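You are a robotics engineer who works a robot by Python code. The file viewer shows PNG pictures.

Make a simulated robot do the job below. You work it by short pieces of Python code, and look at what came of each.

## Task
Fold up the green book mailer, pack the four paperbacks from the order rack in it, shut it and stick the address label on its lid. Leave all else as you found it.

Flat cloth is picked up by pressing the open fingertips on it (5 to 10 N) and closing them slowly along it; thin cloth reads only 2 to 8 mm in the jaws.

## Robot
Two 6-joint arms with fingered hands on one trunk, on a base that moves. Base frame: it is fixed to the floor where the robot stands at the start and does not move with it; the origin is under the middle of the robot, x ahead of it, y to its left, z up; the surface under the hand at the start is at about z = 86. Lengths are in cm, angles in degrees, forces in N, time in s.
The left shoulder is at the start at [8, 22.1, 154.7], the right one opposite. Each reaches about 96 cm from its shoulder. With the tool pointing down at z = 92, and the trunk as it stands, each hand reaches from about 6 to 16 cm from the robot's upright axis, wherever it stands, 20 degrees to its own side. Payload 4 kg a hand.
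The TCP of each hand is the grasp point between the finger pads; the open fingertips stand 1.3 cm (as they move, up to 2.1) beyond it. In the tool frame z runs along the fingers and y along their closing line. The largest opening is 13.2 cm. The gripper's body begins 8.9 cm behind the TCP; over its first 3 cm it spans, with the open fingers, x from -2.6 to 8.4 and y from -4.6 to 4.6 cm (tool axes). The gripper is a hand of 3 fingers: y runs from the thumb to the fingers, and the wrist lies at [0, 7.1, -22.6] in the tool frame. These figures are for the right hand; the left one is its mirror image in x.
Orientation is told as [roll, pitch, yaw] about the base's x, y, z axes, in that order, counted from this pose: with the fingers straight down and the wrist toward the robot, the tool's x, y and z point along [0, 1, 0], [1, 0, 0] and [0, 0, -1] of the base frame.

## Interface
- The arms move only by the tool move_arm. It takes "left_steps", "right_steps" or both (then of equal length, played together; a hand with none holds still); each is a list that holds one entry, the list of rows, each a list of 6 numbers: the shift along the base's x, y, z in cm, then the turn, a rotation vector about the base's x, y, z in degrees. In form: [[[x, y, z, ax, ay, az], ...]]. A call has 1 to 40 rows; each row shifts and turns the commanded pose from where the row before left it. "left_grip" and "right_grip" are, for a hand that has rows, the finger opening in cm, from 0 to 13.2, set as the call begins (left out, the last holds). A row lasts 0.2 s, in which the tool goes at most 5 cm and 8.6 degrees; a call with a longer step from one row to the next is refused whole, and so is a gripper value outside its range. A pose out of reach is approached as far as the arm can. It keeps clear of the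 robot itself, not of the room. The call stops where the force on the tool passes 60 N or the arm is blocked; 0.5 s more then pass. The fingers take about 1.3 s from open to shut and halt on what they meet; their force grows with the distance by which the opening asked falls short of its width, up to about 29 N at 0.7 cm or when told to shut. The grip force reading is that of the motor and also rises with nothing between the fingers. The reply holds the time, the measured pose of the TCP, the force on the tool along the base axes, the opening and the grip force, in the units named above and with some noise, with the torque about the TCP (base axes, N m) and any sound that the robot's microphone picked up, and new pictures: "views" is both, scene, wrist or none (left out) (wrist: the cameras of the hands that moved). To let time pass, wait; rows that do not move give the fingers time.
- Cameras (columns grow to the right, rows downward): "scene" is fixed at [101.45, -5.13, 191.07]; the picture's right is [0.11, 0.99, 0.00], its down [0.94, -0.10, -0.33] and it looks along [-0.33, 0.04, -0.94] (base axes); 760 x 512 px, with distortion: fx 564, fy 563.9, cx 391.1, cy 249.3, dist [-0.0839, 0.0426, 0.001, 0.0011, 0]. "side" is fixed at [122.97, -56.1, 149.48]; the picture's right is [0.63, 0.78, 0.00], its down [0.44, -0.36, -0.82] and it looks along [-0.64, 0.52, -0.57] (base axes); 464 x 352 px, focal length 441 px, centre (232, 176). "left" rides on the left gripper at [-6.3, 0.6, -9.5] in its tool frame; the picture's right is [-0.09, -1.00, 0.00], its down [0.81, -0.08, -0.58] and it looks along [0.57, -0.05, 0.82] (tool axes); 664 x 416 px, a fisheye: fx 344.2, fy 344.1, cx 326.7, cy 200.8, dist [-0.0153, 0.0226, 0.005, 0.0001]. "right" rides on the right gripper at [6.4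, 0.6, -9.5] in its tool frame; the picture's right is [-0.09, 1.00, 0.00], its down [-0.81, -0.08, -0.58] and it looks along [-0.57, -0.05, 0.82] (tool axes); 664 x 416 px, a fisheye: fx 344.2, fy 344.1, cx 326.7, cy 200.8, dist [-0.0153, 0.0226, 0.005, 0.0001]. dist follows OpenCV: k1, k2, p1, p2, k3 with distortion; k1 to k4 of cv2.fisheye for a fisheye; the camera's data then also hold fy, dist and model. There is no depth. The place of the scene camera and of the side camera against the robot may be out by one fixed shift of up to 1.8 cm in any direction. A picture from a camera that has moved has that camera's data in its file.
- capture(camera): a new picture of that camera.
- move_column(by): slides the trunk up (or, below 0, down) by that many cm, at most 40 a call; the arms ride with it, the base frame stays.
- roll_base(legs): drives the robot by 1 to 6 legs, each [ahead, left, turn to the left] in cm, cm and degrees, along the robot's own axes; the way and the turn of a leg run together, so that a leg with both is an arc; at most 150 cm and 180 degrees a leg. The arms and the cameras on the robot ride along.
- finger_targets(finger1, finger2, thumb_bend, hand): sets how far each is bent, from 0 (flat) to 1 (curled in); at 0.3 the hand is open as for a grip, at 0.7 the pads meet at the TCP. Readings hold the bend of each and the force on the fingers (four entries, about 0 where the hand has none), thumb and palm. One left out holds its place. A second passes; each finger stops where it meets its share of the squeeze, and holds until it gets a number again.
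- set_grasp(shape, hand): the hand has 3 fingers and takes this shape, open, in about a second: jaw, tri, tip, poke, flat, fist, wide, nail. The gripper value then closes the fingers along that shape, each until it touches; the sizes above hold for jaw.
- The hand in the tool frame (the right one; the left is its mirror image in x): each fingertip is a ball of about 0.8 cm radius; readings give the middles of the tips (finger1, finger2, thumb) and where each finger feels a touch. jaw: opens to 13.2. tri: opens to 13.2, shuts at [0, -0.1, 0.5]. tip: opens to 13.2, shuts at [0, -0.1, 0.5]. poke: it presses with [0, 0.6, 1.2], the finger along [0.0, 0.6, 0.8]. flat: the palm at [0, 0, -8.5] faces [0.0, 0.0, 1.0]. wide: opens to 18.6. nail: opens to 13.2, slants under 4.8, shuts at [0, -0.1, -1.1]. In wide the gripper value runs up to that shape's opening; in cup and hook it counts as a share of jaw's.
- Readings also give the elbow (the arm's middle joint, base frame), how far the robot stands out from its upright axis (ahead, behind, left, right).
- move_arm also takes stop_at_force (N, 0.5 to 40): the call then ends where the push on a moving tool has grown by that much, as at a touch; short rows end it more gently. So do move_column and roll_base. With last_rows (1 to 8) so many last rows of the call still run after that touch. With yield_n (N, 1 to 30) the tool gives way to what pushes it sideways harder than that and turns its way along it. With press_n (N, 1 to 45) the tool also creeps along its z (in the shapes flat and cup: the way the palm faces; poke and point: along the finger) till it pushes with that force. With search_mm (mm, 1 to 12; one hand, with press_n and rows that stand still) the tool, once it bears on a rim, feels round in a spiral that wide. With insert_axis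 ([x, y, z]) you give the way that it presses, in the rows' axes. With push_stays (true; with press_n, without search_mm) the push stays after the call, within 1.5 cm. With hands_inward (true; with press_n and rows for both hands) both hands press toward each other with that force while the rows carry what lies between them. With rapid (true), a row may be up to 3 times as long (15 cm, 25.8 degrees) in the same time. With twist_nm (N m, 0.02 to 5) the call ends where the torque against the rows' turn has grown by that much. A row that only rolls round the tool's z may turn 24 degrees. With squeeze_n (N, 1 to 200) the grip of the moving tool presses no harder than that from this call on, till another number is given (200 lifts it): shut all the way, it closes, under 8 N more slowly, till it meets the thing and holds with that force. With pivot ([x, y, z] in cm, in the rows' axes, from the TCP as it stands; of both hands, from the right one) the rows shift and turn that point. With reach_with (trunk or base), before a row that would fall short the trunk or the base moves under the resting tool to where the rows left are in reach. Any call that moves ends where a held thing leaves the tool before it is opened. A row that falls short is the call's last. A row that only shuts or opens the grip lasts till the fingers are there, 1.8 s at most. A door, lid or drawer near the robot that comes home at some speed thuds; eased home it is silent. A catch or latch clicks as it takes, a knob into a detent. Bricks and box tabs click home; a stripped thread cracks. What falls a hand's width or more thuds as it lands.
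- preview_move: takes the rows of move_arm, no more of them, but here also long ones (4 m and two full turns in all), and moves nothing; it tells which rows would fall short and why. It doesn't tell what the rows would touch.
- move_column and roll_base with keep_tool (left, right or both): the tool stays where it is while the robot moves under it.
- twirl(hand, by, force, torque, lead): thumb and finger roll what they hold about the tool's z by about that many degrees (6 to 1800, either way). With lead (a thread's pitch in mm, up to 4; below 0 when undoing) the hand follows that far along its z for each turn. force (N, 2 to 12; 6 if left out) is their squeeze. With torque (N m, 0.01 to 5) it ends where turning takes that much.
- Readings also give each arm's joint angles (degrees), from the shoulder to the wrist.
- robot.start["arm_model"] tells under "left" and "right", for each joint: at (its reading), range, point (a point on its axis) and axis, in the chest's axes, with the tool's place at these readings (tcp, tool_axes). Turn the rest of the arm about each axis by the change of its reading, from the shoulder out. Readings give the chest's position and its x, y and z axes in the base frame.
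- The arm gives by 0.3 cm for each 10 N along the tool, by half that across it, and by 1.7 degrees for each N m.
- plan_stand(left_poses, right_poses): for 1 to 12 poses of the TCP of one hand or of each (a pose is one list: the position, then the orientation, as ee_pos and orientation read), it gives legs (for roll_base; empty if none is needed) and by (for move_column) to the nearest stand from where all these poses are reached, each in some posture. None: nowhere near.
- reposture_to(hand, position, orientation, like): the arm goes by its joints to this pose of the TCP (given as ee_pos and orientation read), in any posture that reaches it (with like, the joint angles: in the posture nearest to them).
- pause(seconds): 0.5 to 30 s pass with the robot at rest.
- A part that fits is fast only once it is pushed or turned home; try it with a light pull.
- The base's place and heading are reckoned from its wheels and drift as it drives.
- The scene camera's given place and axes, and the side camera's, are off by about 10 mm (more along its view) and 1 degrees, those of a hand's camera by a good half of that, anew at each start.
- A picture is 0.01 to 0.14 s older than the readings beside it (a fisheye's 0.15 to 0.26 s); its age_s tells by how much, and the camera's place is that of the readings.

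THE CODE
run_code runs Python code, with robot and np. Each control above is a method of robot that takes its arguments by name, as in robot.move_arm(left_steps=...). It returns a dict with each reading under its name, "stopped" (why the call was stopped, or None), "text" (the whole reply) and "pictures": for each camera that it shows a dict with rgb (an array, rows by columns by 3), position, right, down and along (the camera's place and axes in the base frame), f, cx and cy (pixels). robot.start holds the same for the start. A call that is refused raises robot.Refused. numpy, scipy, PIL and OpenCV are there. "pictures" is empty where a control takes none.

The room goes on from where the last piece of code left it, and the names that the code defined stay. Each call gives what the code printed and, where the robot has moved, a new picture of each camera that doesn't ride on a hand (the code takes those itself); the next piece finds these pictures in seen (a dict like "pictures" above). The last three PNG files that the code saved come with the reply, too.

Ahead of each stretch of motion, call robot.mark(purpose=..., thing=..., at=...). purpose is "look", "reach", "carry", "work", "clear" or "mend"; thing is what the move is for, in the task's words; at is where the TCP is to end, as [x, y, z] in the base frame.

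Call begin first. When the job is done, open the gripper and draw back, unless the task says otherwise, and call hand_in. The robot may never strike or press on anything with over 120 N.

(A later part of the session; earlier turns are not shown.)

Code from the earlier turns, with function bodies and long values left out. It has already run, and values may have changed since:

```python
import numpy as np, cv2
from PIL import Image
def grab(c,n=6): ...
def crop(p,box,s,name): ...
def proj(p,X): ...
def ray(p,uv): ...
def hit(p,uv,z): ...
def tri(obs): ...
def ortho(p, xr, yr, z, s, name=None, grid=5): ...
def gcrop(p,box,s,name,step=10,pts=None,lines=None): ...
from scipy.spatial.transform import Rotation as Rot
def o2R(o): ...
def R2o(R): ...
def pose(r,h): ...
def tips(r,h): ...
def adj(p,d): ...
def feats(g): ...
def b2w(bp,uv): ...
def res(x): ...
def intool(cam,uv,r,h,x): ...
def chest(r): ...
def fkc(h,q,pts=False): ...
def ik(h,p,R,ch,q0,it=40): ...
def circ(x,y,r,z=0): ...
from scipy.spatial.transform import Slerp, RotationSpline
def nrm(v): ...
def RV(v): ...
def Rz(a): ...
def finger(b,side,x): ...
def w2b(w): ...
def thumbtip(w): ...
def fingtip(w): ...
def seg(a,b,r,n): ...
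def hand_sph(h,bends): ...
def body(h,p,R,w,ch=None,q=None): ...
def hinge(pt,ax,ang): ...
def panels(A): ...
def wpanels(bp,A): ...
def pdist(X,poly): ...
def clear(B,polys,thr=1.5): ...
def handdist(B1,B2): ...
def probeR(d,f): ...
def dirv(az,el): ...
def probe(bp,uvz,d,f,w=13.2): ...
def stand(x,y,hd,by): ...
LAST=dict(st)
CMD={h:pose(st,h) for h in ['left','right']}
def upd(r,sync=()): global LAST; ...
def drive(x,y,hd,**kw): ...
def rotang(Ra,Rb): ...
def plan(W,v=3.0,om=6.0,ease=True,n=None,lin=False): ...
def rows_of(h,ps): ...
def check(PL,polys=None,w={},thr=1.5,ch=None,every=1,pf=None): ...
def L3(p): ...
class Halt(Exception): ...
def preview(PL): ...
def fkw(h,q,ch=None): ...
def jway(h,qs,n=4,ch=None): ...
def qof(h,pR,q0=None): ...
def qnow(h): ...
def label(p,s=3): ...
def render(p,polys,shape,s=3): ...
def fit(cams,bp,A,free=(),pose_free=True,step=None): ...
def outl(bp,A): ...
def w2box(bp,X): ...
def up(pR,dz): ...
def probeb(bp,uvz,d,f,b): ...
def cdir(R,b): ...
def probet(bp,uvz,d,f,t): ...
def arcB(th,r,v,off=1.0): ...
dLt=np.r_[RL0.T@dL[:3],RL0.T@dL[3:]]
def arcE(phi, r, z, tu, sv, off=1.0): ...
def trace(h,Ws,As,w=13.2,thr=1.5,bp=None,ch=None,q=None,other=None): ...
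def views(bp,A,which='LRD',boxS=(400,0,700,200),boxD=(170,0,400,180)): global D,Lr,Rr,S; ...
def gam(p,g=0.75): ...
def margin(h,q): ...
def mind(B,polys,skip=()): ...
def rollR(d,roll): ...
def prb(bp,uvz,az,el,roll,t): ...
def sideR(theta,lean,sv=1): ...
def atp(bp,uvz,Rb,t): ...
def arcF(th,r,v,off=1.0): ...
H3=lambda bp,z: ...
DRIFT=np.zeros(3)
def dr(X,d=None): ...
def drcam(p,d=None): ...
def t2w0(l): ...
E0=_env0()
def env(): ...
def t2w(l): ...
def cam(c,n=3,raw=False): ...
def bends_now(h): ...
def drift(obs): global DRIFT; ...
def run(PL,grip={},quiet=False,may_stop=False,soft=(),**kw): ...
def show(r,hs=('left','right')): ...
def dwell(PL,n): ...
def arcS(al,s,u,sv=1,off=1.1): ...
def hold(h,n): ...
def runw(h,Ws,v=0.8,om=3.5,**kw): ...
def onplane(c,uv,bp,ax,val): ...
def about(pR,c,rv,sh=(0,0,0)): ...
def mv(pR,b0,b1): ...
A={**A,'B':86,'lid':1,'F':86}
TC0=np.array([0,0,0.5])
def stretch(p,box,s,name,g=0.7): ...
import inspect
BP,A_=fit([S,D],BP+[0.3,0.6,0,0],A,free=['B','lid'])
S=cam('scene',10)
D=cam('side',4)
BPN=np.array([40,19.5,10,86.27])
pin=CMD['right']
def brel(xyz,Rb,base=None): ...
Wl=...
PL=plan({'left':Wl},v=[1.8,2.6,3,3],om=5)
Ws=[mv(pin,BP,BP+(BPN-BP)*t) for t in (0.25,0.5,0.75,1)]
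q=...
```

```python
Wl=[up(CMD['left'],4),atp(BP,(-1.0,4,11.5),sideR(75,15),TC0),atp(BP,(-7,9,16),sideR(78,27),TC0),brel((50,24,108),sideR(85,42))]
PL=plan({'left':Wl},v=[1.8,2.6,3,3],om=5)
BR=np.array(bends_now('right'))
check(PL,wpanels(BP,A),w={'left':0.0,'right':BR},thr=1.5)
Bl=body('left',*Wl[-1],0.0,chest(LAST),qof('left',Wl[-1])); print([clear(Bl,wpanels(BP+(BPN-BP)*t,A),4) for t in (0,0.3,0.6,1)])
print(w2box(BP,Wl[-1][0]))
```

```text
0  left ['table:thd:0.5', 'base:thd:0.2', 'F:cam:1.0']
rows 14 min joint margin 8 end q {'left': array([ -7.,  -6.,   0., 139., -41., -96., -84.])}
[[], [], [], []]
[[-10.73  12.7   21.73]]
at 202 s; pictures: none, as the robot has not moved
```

```python
robot.mark(purpose='clear',thing='green book mailer',at=L3(Wl[-1][0]))
r=run(PL,quiet=True)
pin=pose(LAST,'right'); CMD['right']=pin
BPN=np.array([40,19.5,10,86.27])
Ws=[up(mv(pin,BP,BP+(BPN-BP)*t),0.15) for t in (0.25,0.5,0.75,1)]
PL=plan({'right':Ws},v=1.3,om=3.5)
robot.mark(purpose='carry',thing='green book mailer',at=L3(Ws[-1][0]))
r=run(PL,may_stop=True)
S=cam('scene',4); D=cam('side',4); b,A_=fit([S,D],BPN-[0,0,3,0],A,free=['B','lid'])
gcrop(gam(S),(340,0,620,200),4,'a.png',20,lines=outl(b,A_))
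Lr=cam('left',3); gcrop(gam(Lr,0.55),(0,0,664,416),1.8,'b.png',50)
Rr=cam('right',3); gcrop(gam(Rr,0.55),(0,0,664,416),1.8,'c.png',50)
```

```text
off left [-0.08  0.27 -0.89] 0.5
t 209.2 stopped: None base [-23.4, 35.34, -16.5] chestz 142.45
  right [42.18, 5.41, 90.22] [-14.1, -15.8, 101.6] F [0.5, 0.3, 0.2] w 1.62 gf 20.4 [4.6, 6.3, 0.0, 0.1, 10.8, 0.0] q [ -10.   35.    0.   61.  -20.  -78. -100.]
fit [40.54 19.91  8.41 86.27] {'B': 85, 'lid': 0, 'dL': 88, 'eBL': 90, 'F': 88, 'eFL': 90, 'SL': 90, 'IL': 180, 'eFR': 90, 'eBR': 90, 'SR': 90, 'IR': 180}
at 209 s; pictures: scene, side, a.png, b.png, c.png
```

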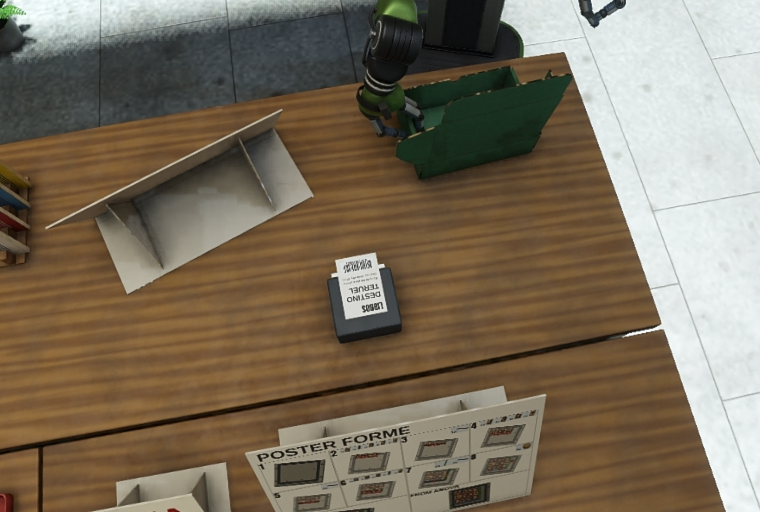

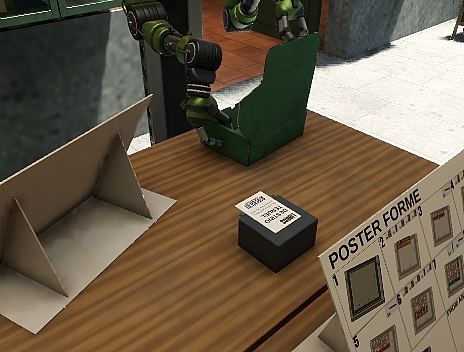

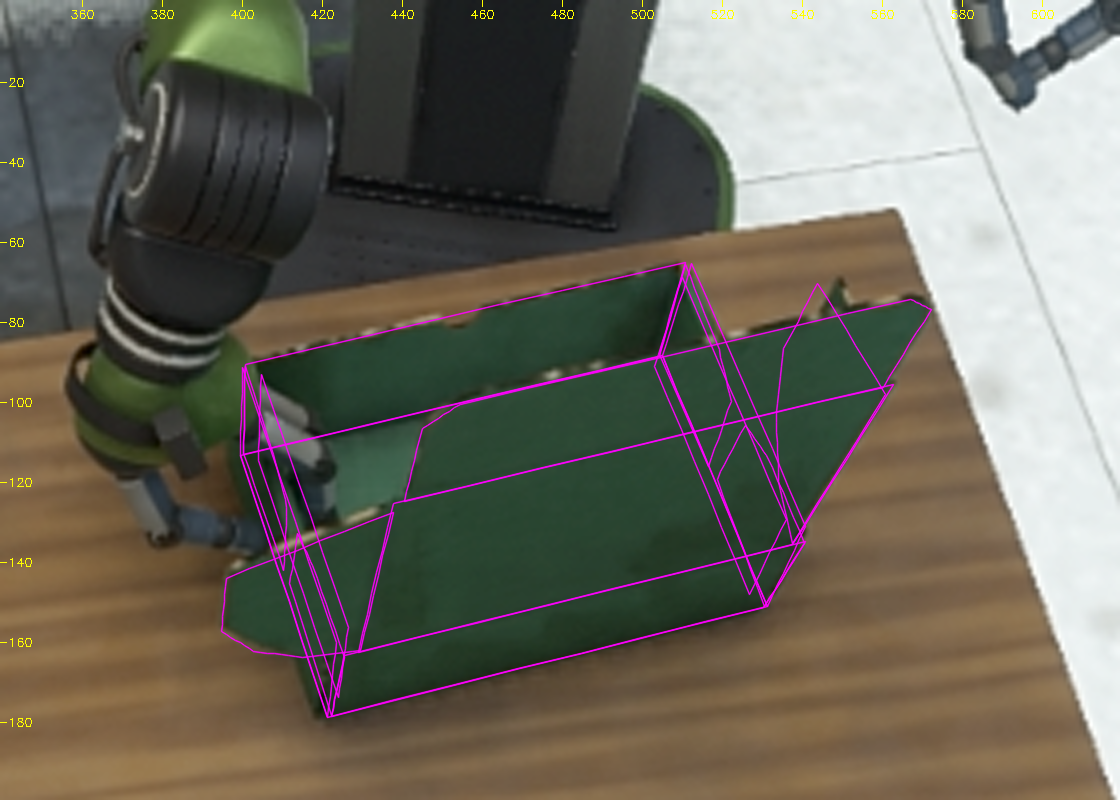

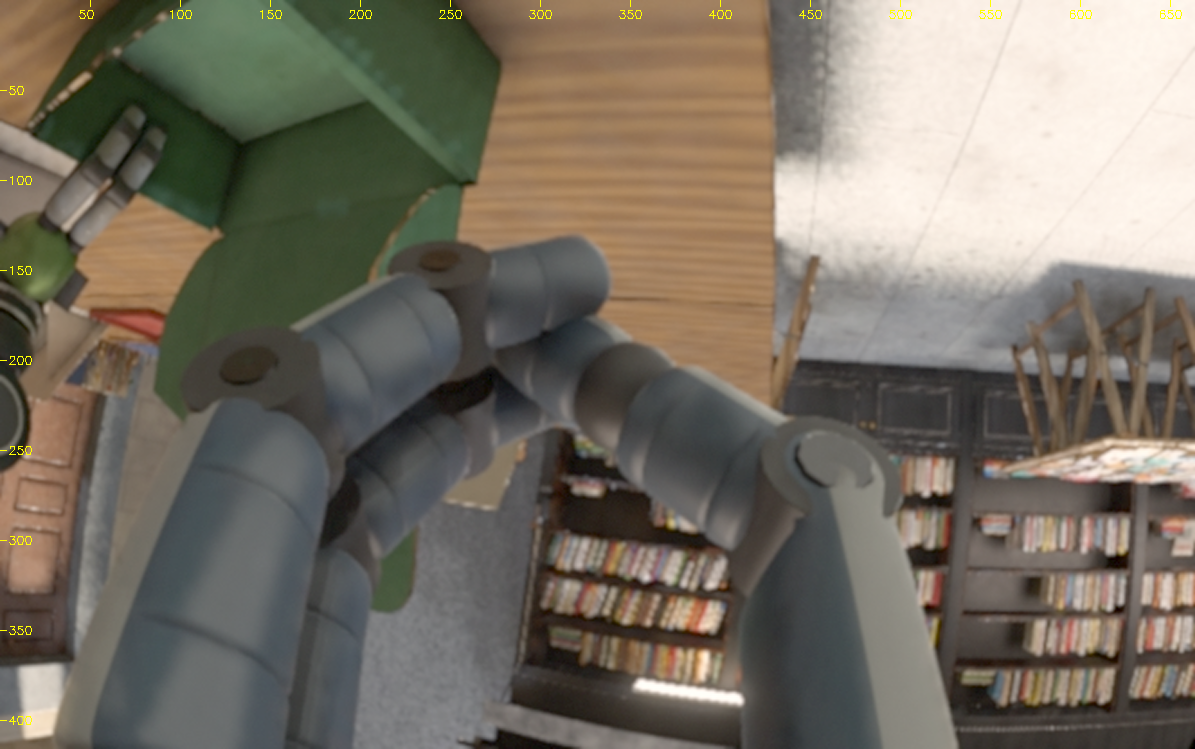

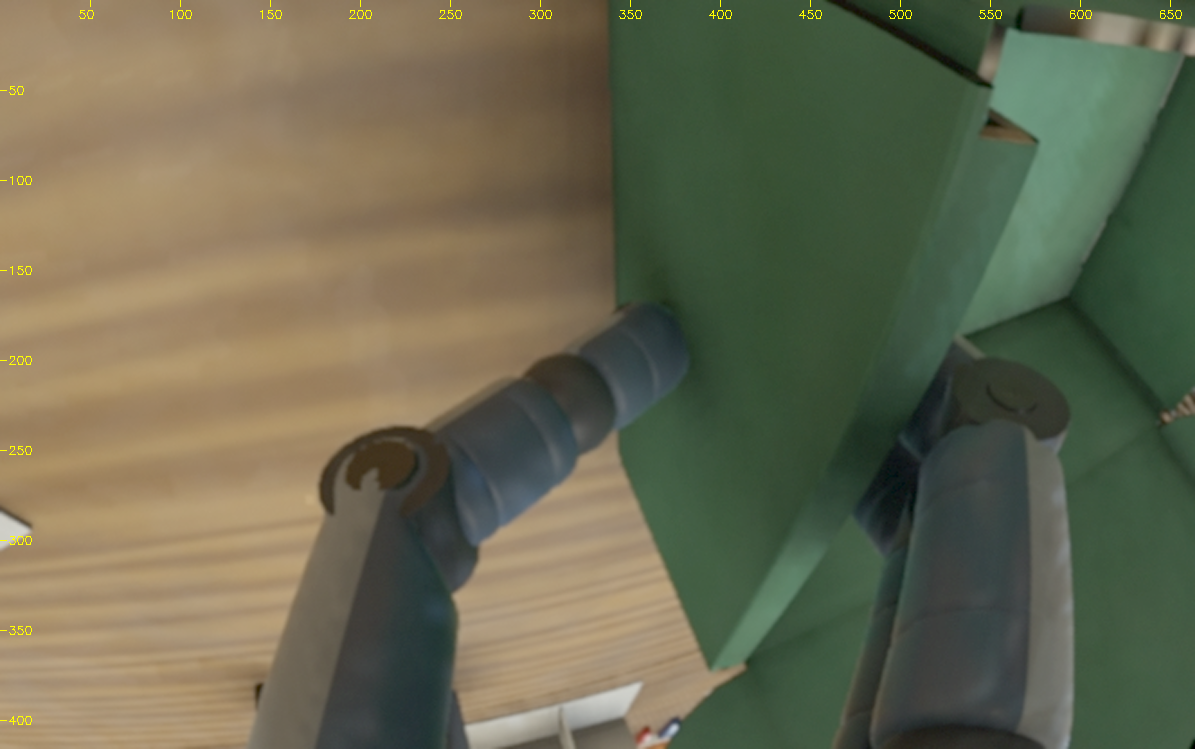

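```python
BP=b.copy(); A.update(B=85,lid=0,dL=72)
print(hit(S,[(31.5,186),(30.5,207),(29.5,228),(29.5,250)],87.5)); print(hit(S,[(29,177),(25.5,262)],86.8))
def toolR(pitch,yaw=0,roll=0):
    """fingers on the far side; pitch = lean of the fingers forward from straight down; roll about the closing line"""
    R0=np.array([[0,1,0],[1,0,0],[0,0,-1.]]).T
    return Rz(yaw)@RV([0,-pitch,0])@RV([roll,0,0])@R0
print(toolR(45))
for by in (0,8,15):
  for hd in (0,-25,-45,25):
    ch=stand(0,0,0,by); out=[]
    for x in (45,52,60,68):
        row=[]
        for z in (98.5,108):
            q,e=ik('right',np.array([x,-22,z]),toolR(0,-hd),ch,[0,30,0,50,0,-100,0],100); row.append(f'{margin("right",q):.0f}' if e<0.1 else 'x')
        out.append('/'.join(row))
    print(by,hd,out)
```

```text
[[ 41.82 -73.    87.5 ]
 [ 46.72 -72.77  87.5 ]
 [ 51.49 -72.56  87.5 ]
 [ 56.37 -72.13  87.5 ]]
[[ 39.18 -74.21  86.8 ]
 [ 58.58 -73.2   86.8 ]]
[[ 0.    0.71  0.71]
 [ 1.    0.    0.  ]
 [ 0.    0.71 -0.71]]
0 0 ['x/x', 'x/x', 'x/x', 'x/x']
0 -25 ['x/x', 'x/x', 'x/x', 'x/x']
0 -45 ['x/x', 'x/x', 'x/x', 'x/x']
0 25 ['x/x', 'x/x', 'x/x', 'x/x']
8 0 ['x/x', 'x/x', 'x/x', 'x/x']
8 -25 ['x/x', 'x/x', '12/x', 'x/x']
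8 -45 ['x/x', '1/x', '12/x', 'x/x']
8 25 ['x/x', 'x/x', '12/x', 'x/x']
15 0 ['1/x', '10/x', 'x/1', 'x/x']
15 -25 ['3/x', '11/x', 'x/3', 'x/x']
15 -45 ['8/x', '14/x', 'x/6', 'x/x']
15 25 ['3/x', '11/x', 'x/2', 'x/x']
at 209 s; pictures: none, as the robot has not moved
```

```python
p,R=CMD['right']
Wr=[(p+np.array([0,0,5.0])-R[:,1]*(-0.5),R),atp(BP,(-3.5,-13.5,13.5),sideR(78,20,-1),TC0),brel((51,-22,110),Rz(25)@sideR(90,25,-1))]
Wl=brel((51,22,110),Rz(12)@sideR(90,28))
l0=CMD['left']; 
def mix(a,b,t): return (a[0]+(b[0]-a[0])*t,Slerp([0,1],Rot.from_matrix([a[1],b[1]]))([t]).as_matrix()[0])
PL=plan({'right':Wr,'left':[mix(l0,Wl,t) for t in (0.25,0.5,1)]},v=[1.8,2.6,3.2],om=6)
PL={'right':[CMD['right']]*3+PL['right'],'left':[l0]*3+PL['left']}
check(PL,wpanels(BP,A),w={'left':13.2,'right':8.0},thr=1.2); print(preview(PL))
```

```text
0  right ['table:thd:1.2', 'eFR:f1m:0.9', 'SR:f1p:0.7', 'IR:f1m:0.0']
1  right ['table:thd:1.2', 'eFR:f1m:0.9', 'SR:f1p:0.7', 'IR:f1m:0.0']
2  right ['table:thd:1.2', 'eFR:f1m:0.9', 'SR:f1p:0.7', 'IR:f1m:0.0']
3  right ['eFR:f1m:1.1', 'SR:f1m:1.0', 'IR:f1m:0.3']
4  right ['IR:f1m:0.8']
10  left IK e=0.0 q=[ -13.    4.    0.  134.  -51. -112.  -88.]
11  left IK e=0.0 q=[ -13.    5.    0.  133.  -52. -113.  -89.]
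12  left IK e=0.0 q=[ -14.    7.    0.  132.  -54. -115.  -90.]
13  left IK e=0.6 q=[ -14.    8.    0.  132.  -55. -115.  -90.]
14  left IK e=1.2 q=[ -14.    9.    0.  131.  -56. -115.  -91.]
15  left IK e=1.9 q=[ -15.   10.    0.  130.  -57. -115.  -92.]
16  left IK e=2.3 q=[ -15.   10.    0.  129.  -58. -115.  -92.]
17  left IK e=2.5 q=[ -15.   11.    0.  129.  -58. -115.  -92.]
rows 18 min joint margin 0 end q {'right': array([  -4.,    6.,    0.,  136.,  -30., -103., -119.]), 'left': array([ -15.,   11.,    0.,  129.,  -58., -115.,  -92.])}
every row is in reach
left fingertips at the last pose, as now bent (base frame): [[30.5, 42.3, 108.5], [32.7, 42.0, 109.4], [31.5, 41.8, 109.1]]
right fingertips at the last pose, as now bent (base frame): [[17.8, 2.4, 109.2], [20.0, 2.7, 110.1], [19.1, 0.4, 110.0]]
at 209 s; pictures: scene, side
```

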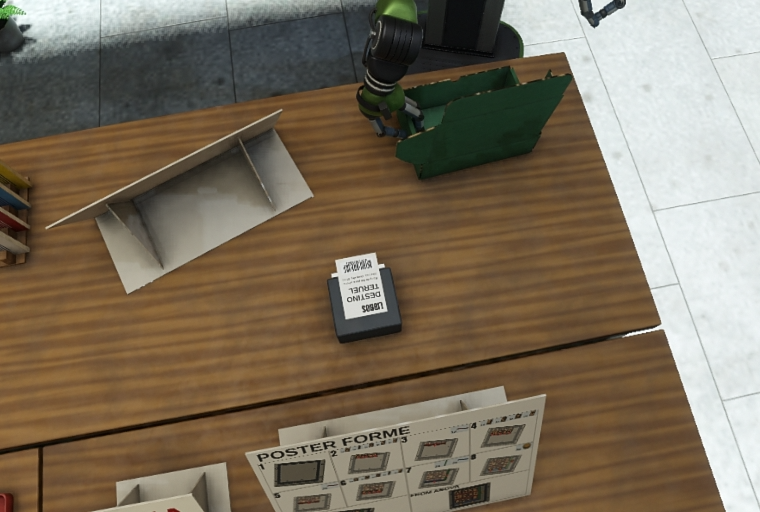

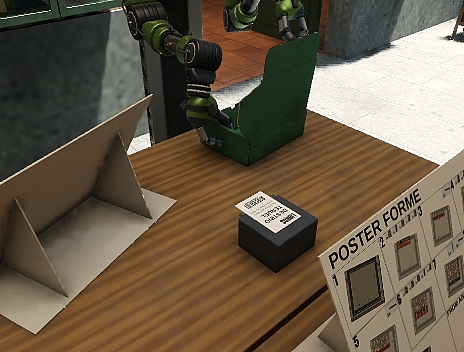

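```python
Vax=Rz(BP[2])@[0,1,0]
Wr[0]=(p+np.array([0,0,5.0])+Vax*0.9,R)
Wl=brel((51,22,108),Rz(2)@sideR(84,32))
PL=plan({'right':Wr,'left':[mix(l0,Wl,t) for t in (0.25,0.5,1)]},v=[1.8,2.6,3.2],om=6)
PL={'right':[CMD['right']]*2+[(p+Vax*0.2,R)]+PL['right'],'left':[l0]*3+PL['left']}
PL['right'][3]=(PL['right'][3][0]+Vax*0.3,PL['right'][3][1])
check(PL,wpanels(BP,A),w={'left':13.2,'right':9.0},thr=0.5)
robot.mark(purpose='clear',thing='green book mailer',at=L3(Wr[-1][0]))
r=run(PL,grip={'left':13.2,'right':9.0},may_stop=True)
S=cam('scene',4); D=cam('side',4); b,A_=fit([S,D],BP,A,free=['B','lid'])
gcrop(gam(S),(340,0,620,200),4,'a.png',20,lines=outl(b,A_)); gcrop(gam(D),(150,0,380,200),4,'b.png',20,lines=outl(b,A_))
Rr=cam('right',3); gcrop(gam(Rr,0.7),(0,0,664,416),1.8,'c.png',50)
```

```text
0  right ['IR:f1m:0.2']
1  right ['IR:f1m:0.2']
2  right ['IR:f1p:0.4']
rows 18 min joint margin 6 end q {'right': array([  -4.,    6.,    0.,  136.,  -30., -103., -119.]), 'left': array([ -10.,    3.,    0.,  134.,  -43., -109.,  -90.])}
  off left [-0.22  0.1  -0.94] 0.6
t 215.3 stopped: None base [-23.4, 35.34, -16.5] chestz 142.5
  right [19.2, -0.31, 109.95] [-25.3, -0.2, 98.4] F [0.0, -0.4, 0.3] w 9.13 gf 0.0 [0.0, 0.0, 0.0, 0.0, 0.1, 0.1] q [  -4.    6.    0.  137.  -30. -103. -119.]
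  left [31.53, 42.05, 107.06] [31.9, -6.1, -105.1] F [0.6, 0.3, 0.2] w 13.15 gf 0.0 [0.0, 0.0, 0.0, 0.0, 0.1, 0.0] q [ -10.    1.    0.  134.  -42. -108.  -89.]
fit [40.8  19.47  8.91 86.27] {'B': 85, 'lid': 1, 'dL': 72, 'eBL': 90, 'F': 88, 'eFL': 90, 'SL': 90, 'IL': 180, 'eFR': 90, 'eBR': 90, 'SR': 90, 'IR': 180}
at 215 s; pictures: scene, side, a.png, b.png, c.png
```

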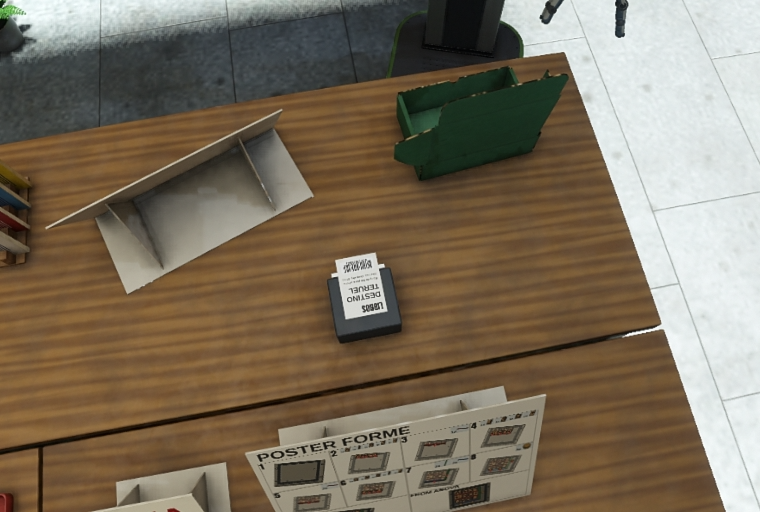

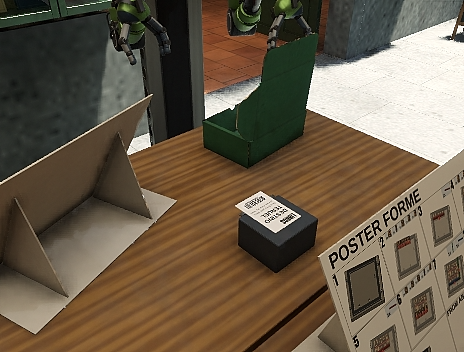

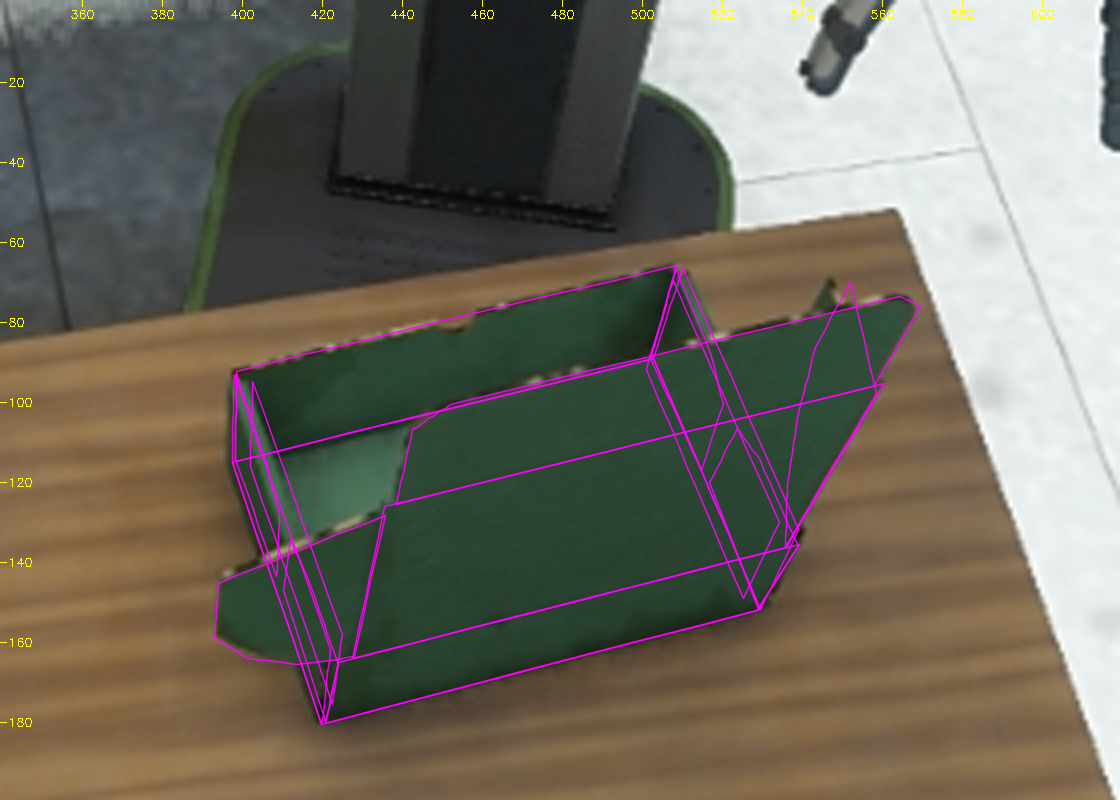

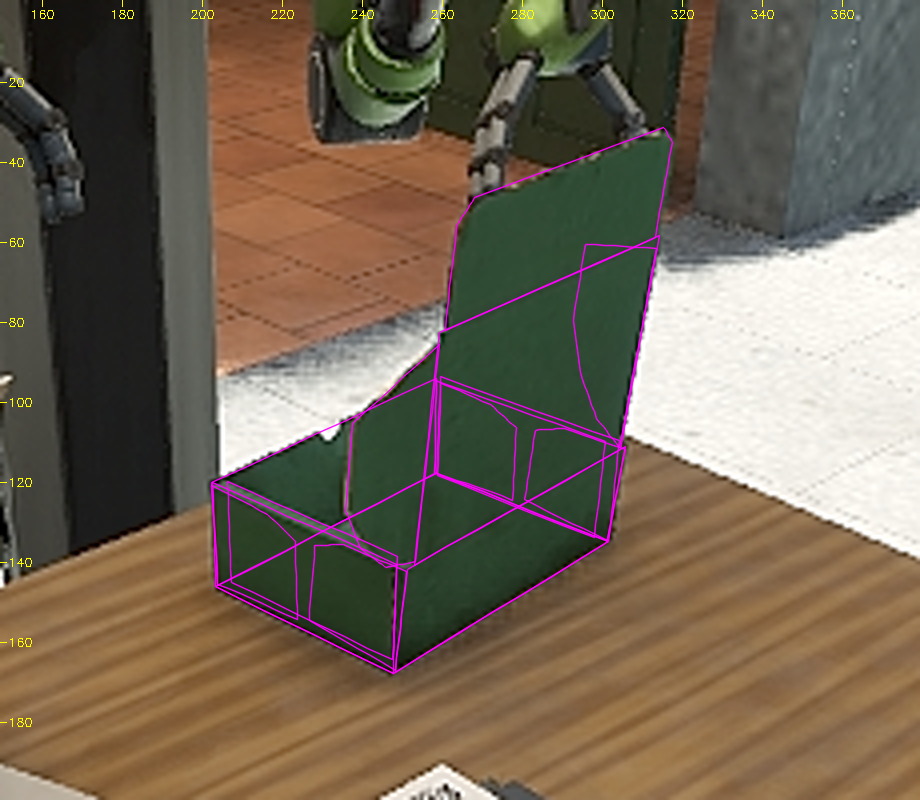

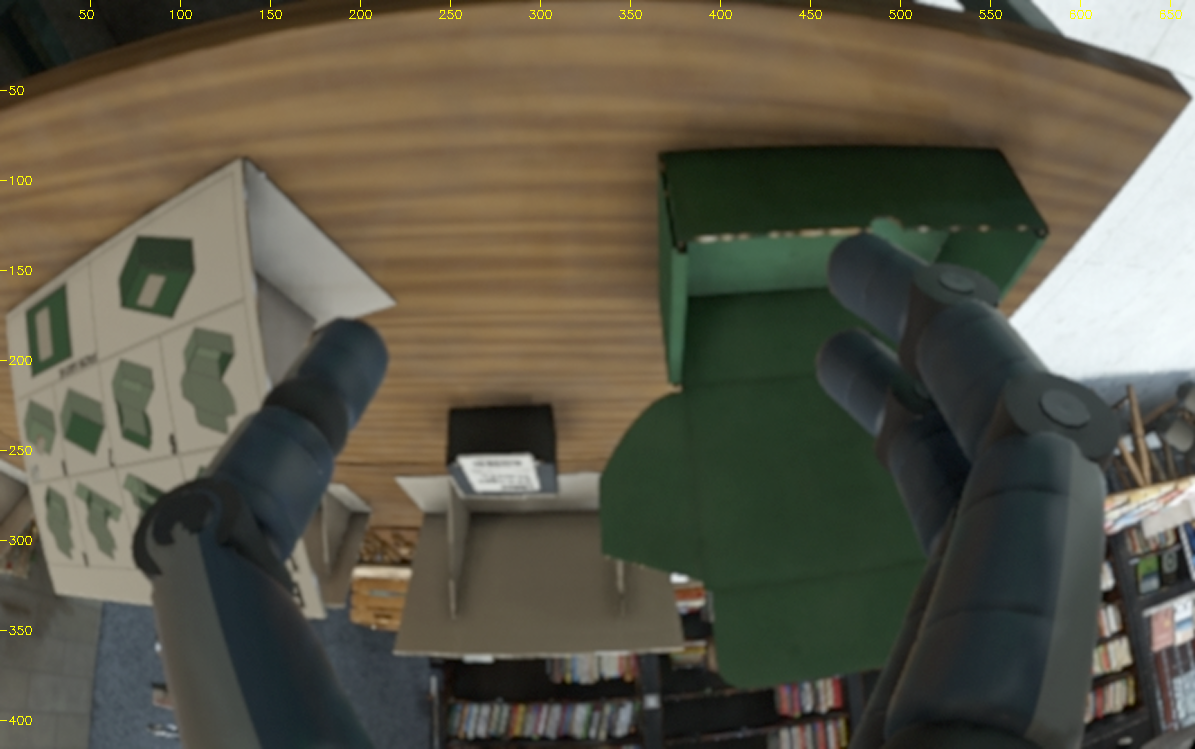

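```python
BP=b.copy(); A.update(dL=80,lid=1); CMD['left']=pose(LAST,'left')
Rbox=cam('right',6); BProom=BP.copy(); DR0=DRIFT.copy()
robot.mark(purpose='reach',thing='paperbacks in the order rack',at=[42,-83,100])
r=upd(robot.move_column(by=12),('left','right')); show(r)
r=drive(-13,-82,3.45)
Lr=cam('left',6); Rr=cam('right',6)
gcrop(gam(Lr,0.8),(0,0,664,416),2,'a.png',50); gcrop(gam(Rr,0.8),(0,0,664,416),2,'b.png',50)
```

```text
t 217.2 stopped: None base [-23.4, 35.34, -16.5] chestz 154.46
  left [31.38, 41.98, 119.14] [31.9, -6.1, -105.1] F [0.1, -0.1, -0.7] w 13.15 gf 0.0 [0.0, 0.0, 0.0, 0.0, 0.0, 0.0] q [ -10.    1.    0.  134.  -42. -108.  -89.]
  right [19.06, -0.35, 121.81] [-25.3, -0.2, 98.4] F [0.3, -0.4, 0.1] w 9.13 gf 0.1 [0.0, 0.0, 0.0, 0.0, 0.0, 0.1] q [  -4.    6.    0.  137.  -30. -103. -119.]
t 223.6 stopped: None base [-11.38, -80.17, 5.4] chestz 154.61
  left [36.92, -53.16, 119.26] [31.9, -6.2, -83.0] F [-0.5, -0.3, -0.2] w 13.15 gf 0.1 [0.0, 0.0, 0.0, 0.1, 0.1, 0.0] q [ -10.    2.    0.  134.  -42. -108.  -89.]
  right [41.19, -97.21, 121.95] [-25.4, -0.3, 120.4] F [-0.5, -0.5, -0.3] w 9.13 gf 0.0 [0.0, 0.0, 0.0, 0.0, 0.1, 0.0] q [  -4.    6.    0.  137.  -30. -103. -119.]
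at 224 s; pictures: scene, side, a.png, b.png
```

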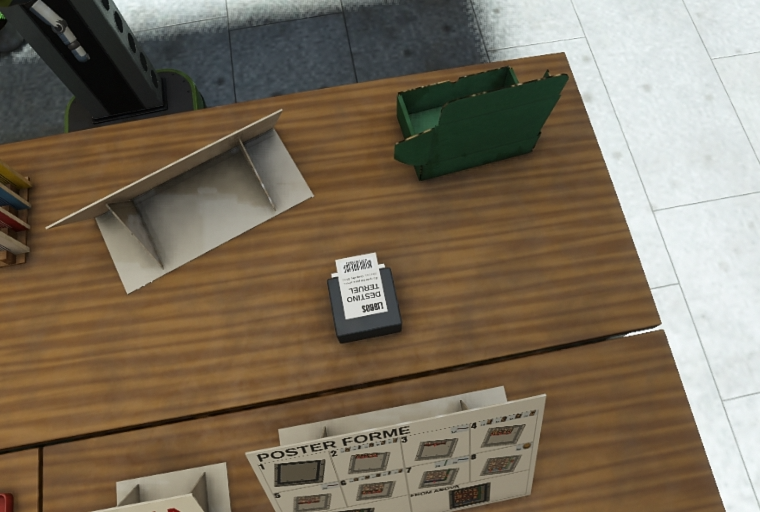

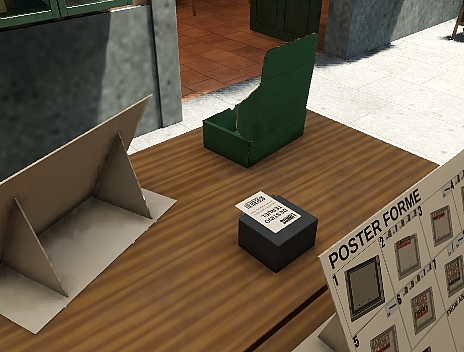

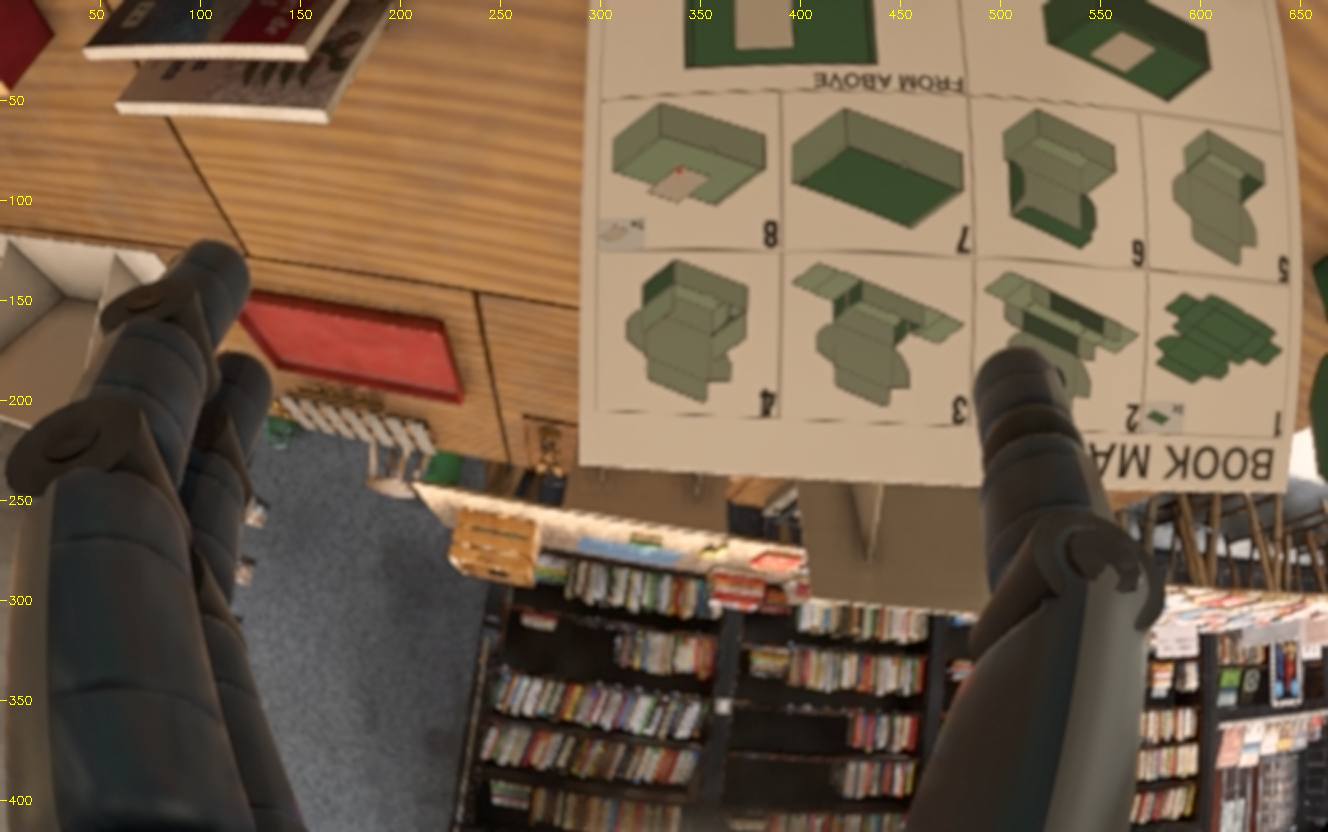

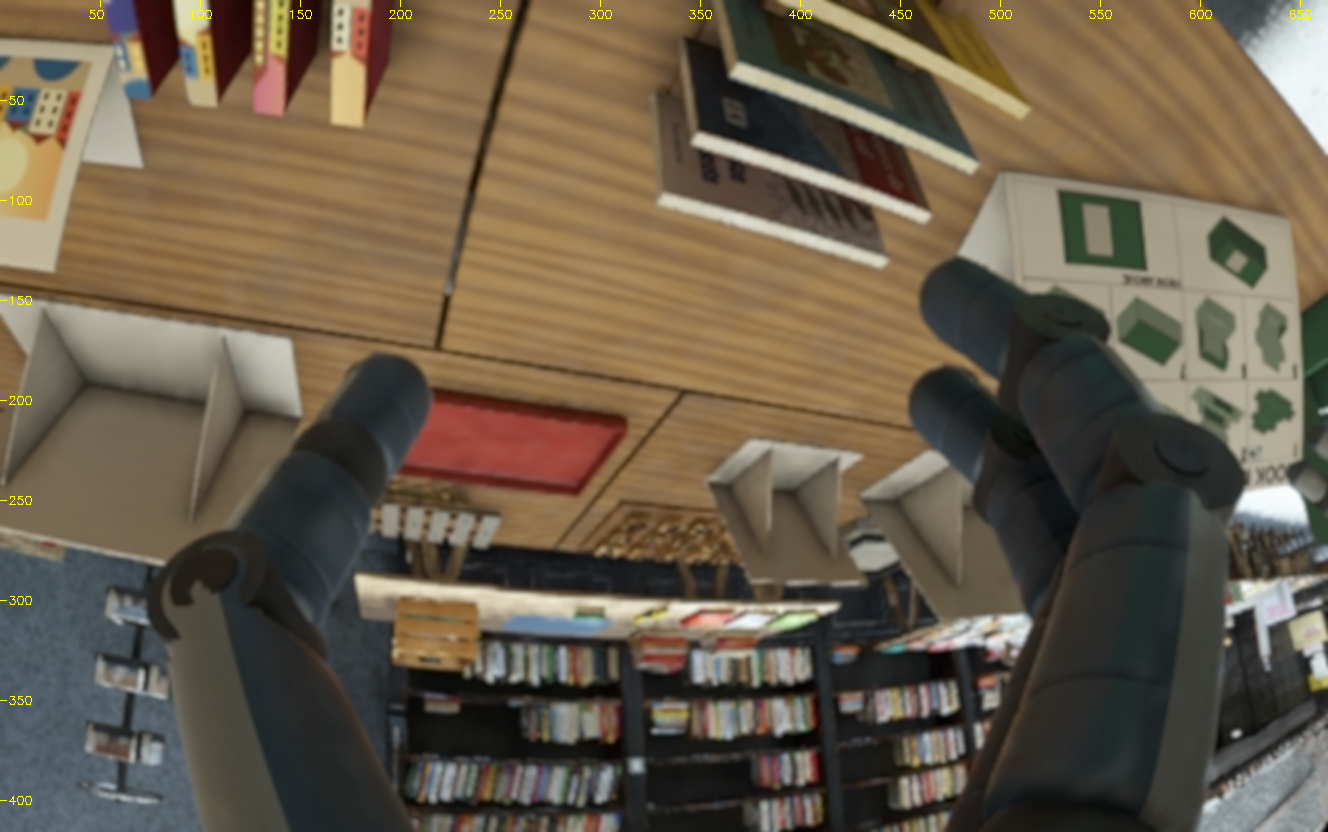

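```python
def rot180(p,box,s,name,g=0.8):
    a=gam(p,g)['rgb'][box[1]:box[3],box[0]:box[2]][::-1,::-1]
    Image.fromarray(np.ascontiguousarray(cv2.resize(a,None,fx=s,fy=s,interpolation=cv2.INTER_CUBIC))).save(name)
rot180(Lr,(285,0,655,250),3.5,'a.png')
rot180(Rr,(495,80,655,200),8,'b.png')
gcrop(gam(Rr,0.8),(315,0,525,145),6,'c.png',10)
```

```text
at 224 s; pictures: a.png, b.png, c.png
```

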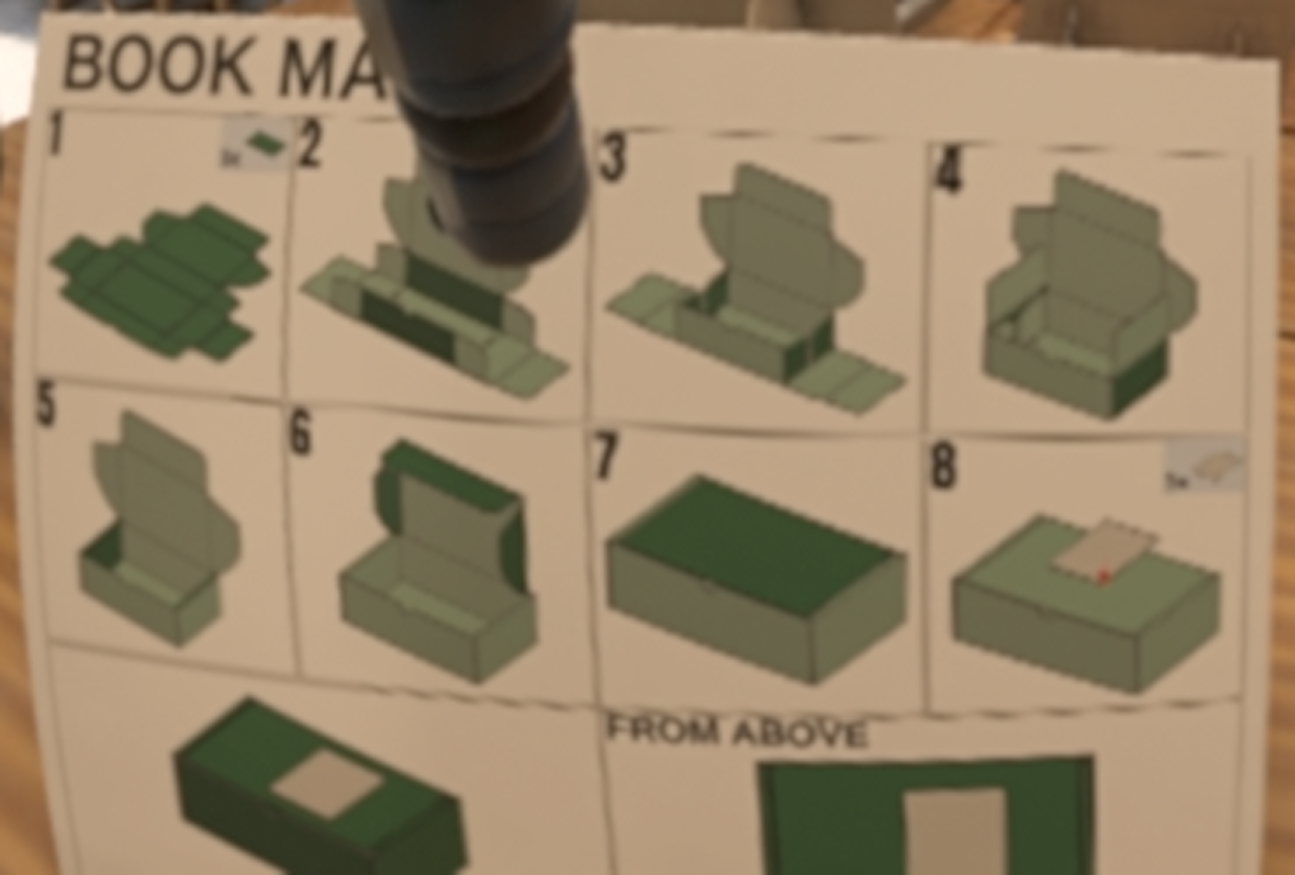

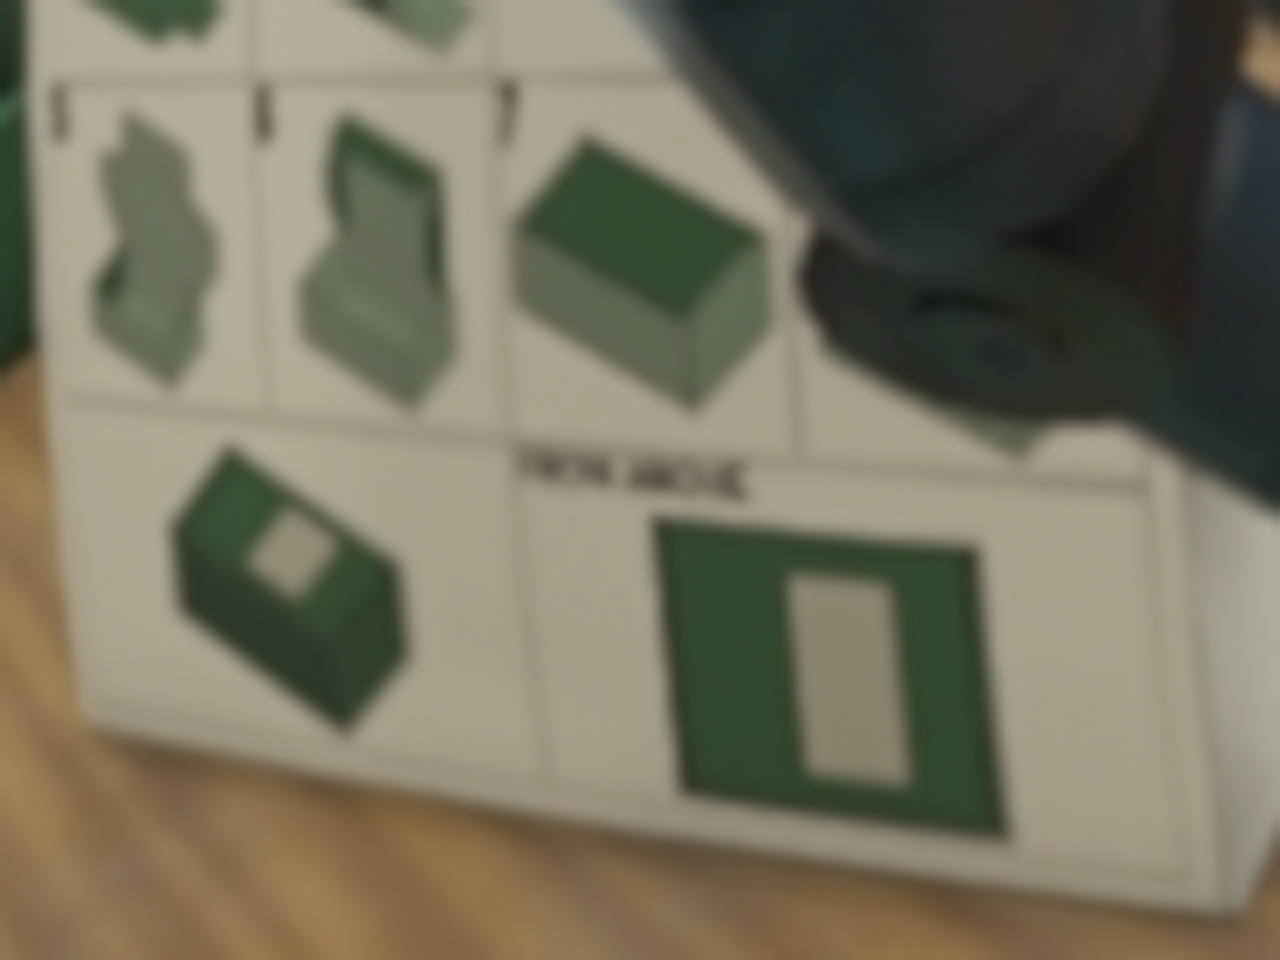

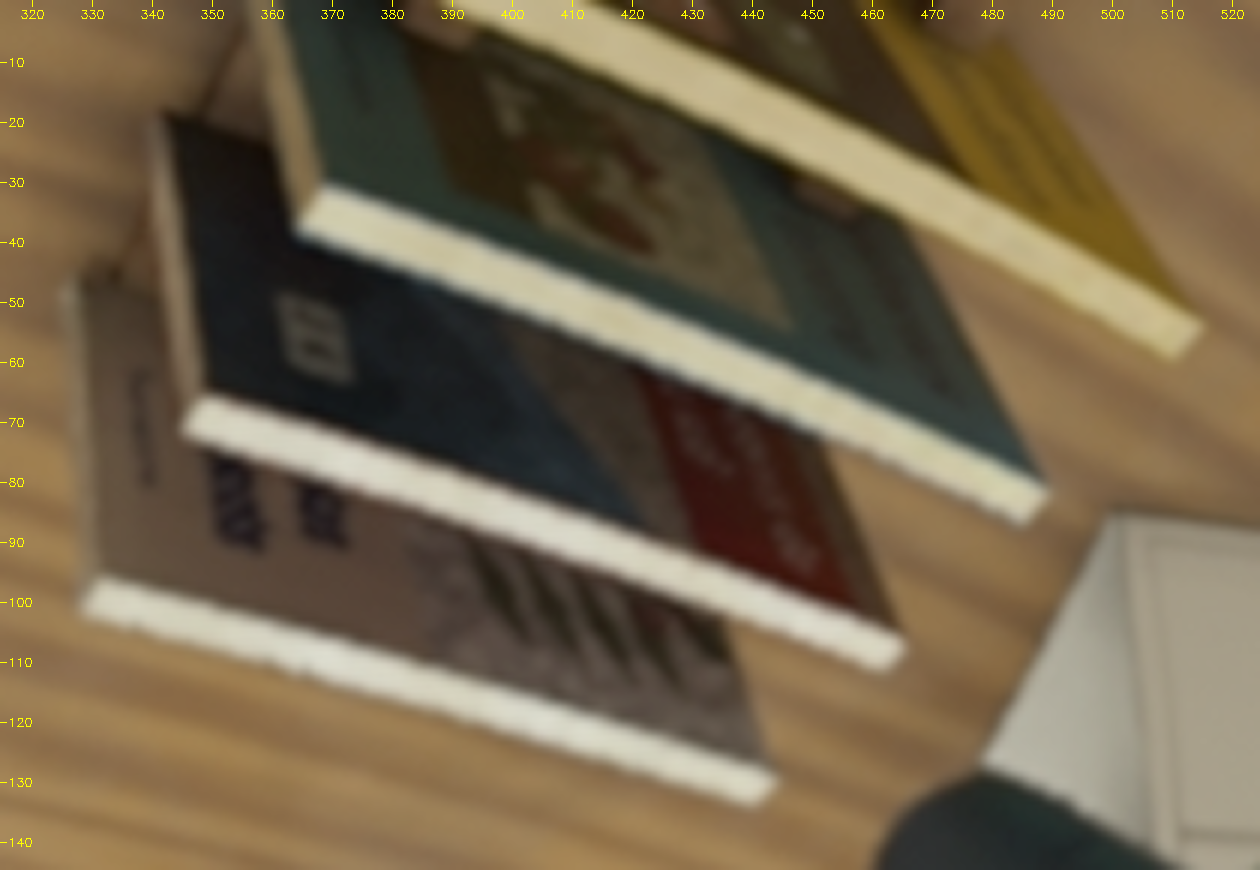

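```python
gcrop(gam(Lr,0.8),(30,0,200,75),7,'a.png',10)
gcrop(gam(Rbox,0.6),(350,40,664,230),4,'b.png',20)
gcrop(gam(Rbox,0.7),(0,70,330,370),3.5,'c.png',20)
print(dLt,E0)
```

```text
[ 0.25 -0.65  0.26  0.64  0.38  0.37] {'table': array([[  22.14,   46.6 ,   86.05],
       [  31.77, -113.11,   86.05],
       [ 151.55, -105.89,   86.05],
       [ 141.92,   53.82,   86.05]]), 'apronF': array([[  22.14,   46.6 ,   86.05],
       [  31.77, -113.11,   86.05],
       [  31.77, -113.11,   80.05],
       [  22.14,   46.6 ,   80.05]]), 'apronL': array([[ 22.14,  46.6 ,  86.05],
       [141.92,  53.82,  86.05],
       [141.92,  53.82,  80.05],
       [ 22.14,  46.6 ,  80.05]]), 'card': array([[ 47.6, -15.5, 112.3],
       [ 63.6, -53.8, 112.3],
       [ 50.4, -59.6,  86.4],
       [ 34.4, -21.3,  86.4]]), 'poster': array([[100.5, -23.8, 112.1],
       [ 98.1,  18.2, 112.1],
       [ 98.1,  18.2,  86.3],
       [100.5, -23.8,  86.3]]), 'disp': array([[ 68. , -12. ,  93.7],
       [ 67.5,   0. ,  93.7],
       [ 81.6,   0.4,  93.7],
       [ 82.3, -11.6,  93.7]])}
at 224 s; pictures: a.png, b.png, c.png
```

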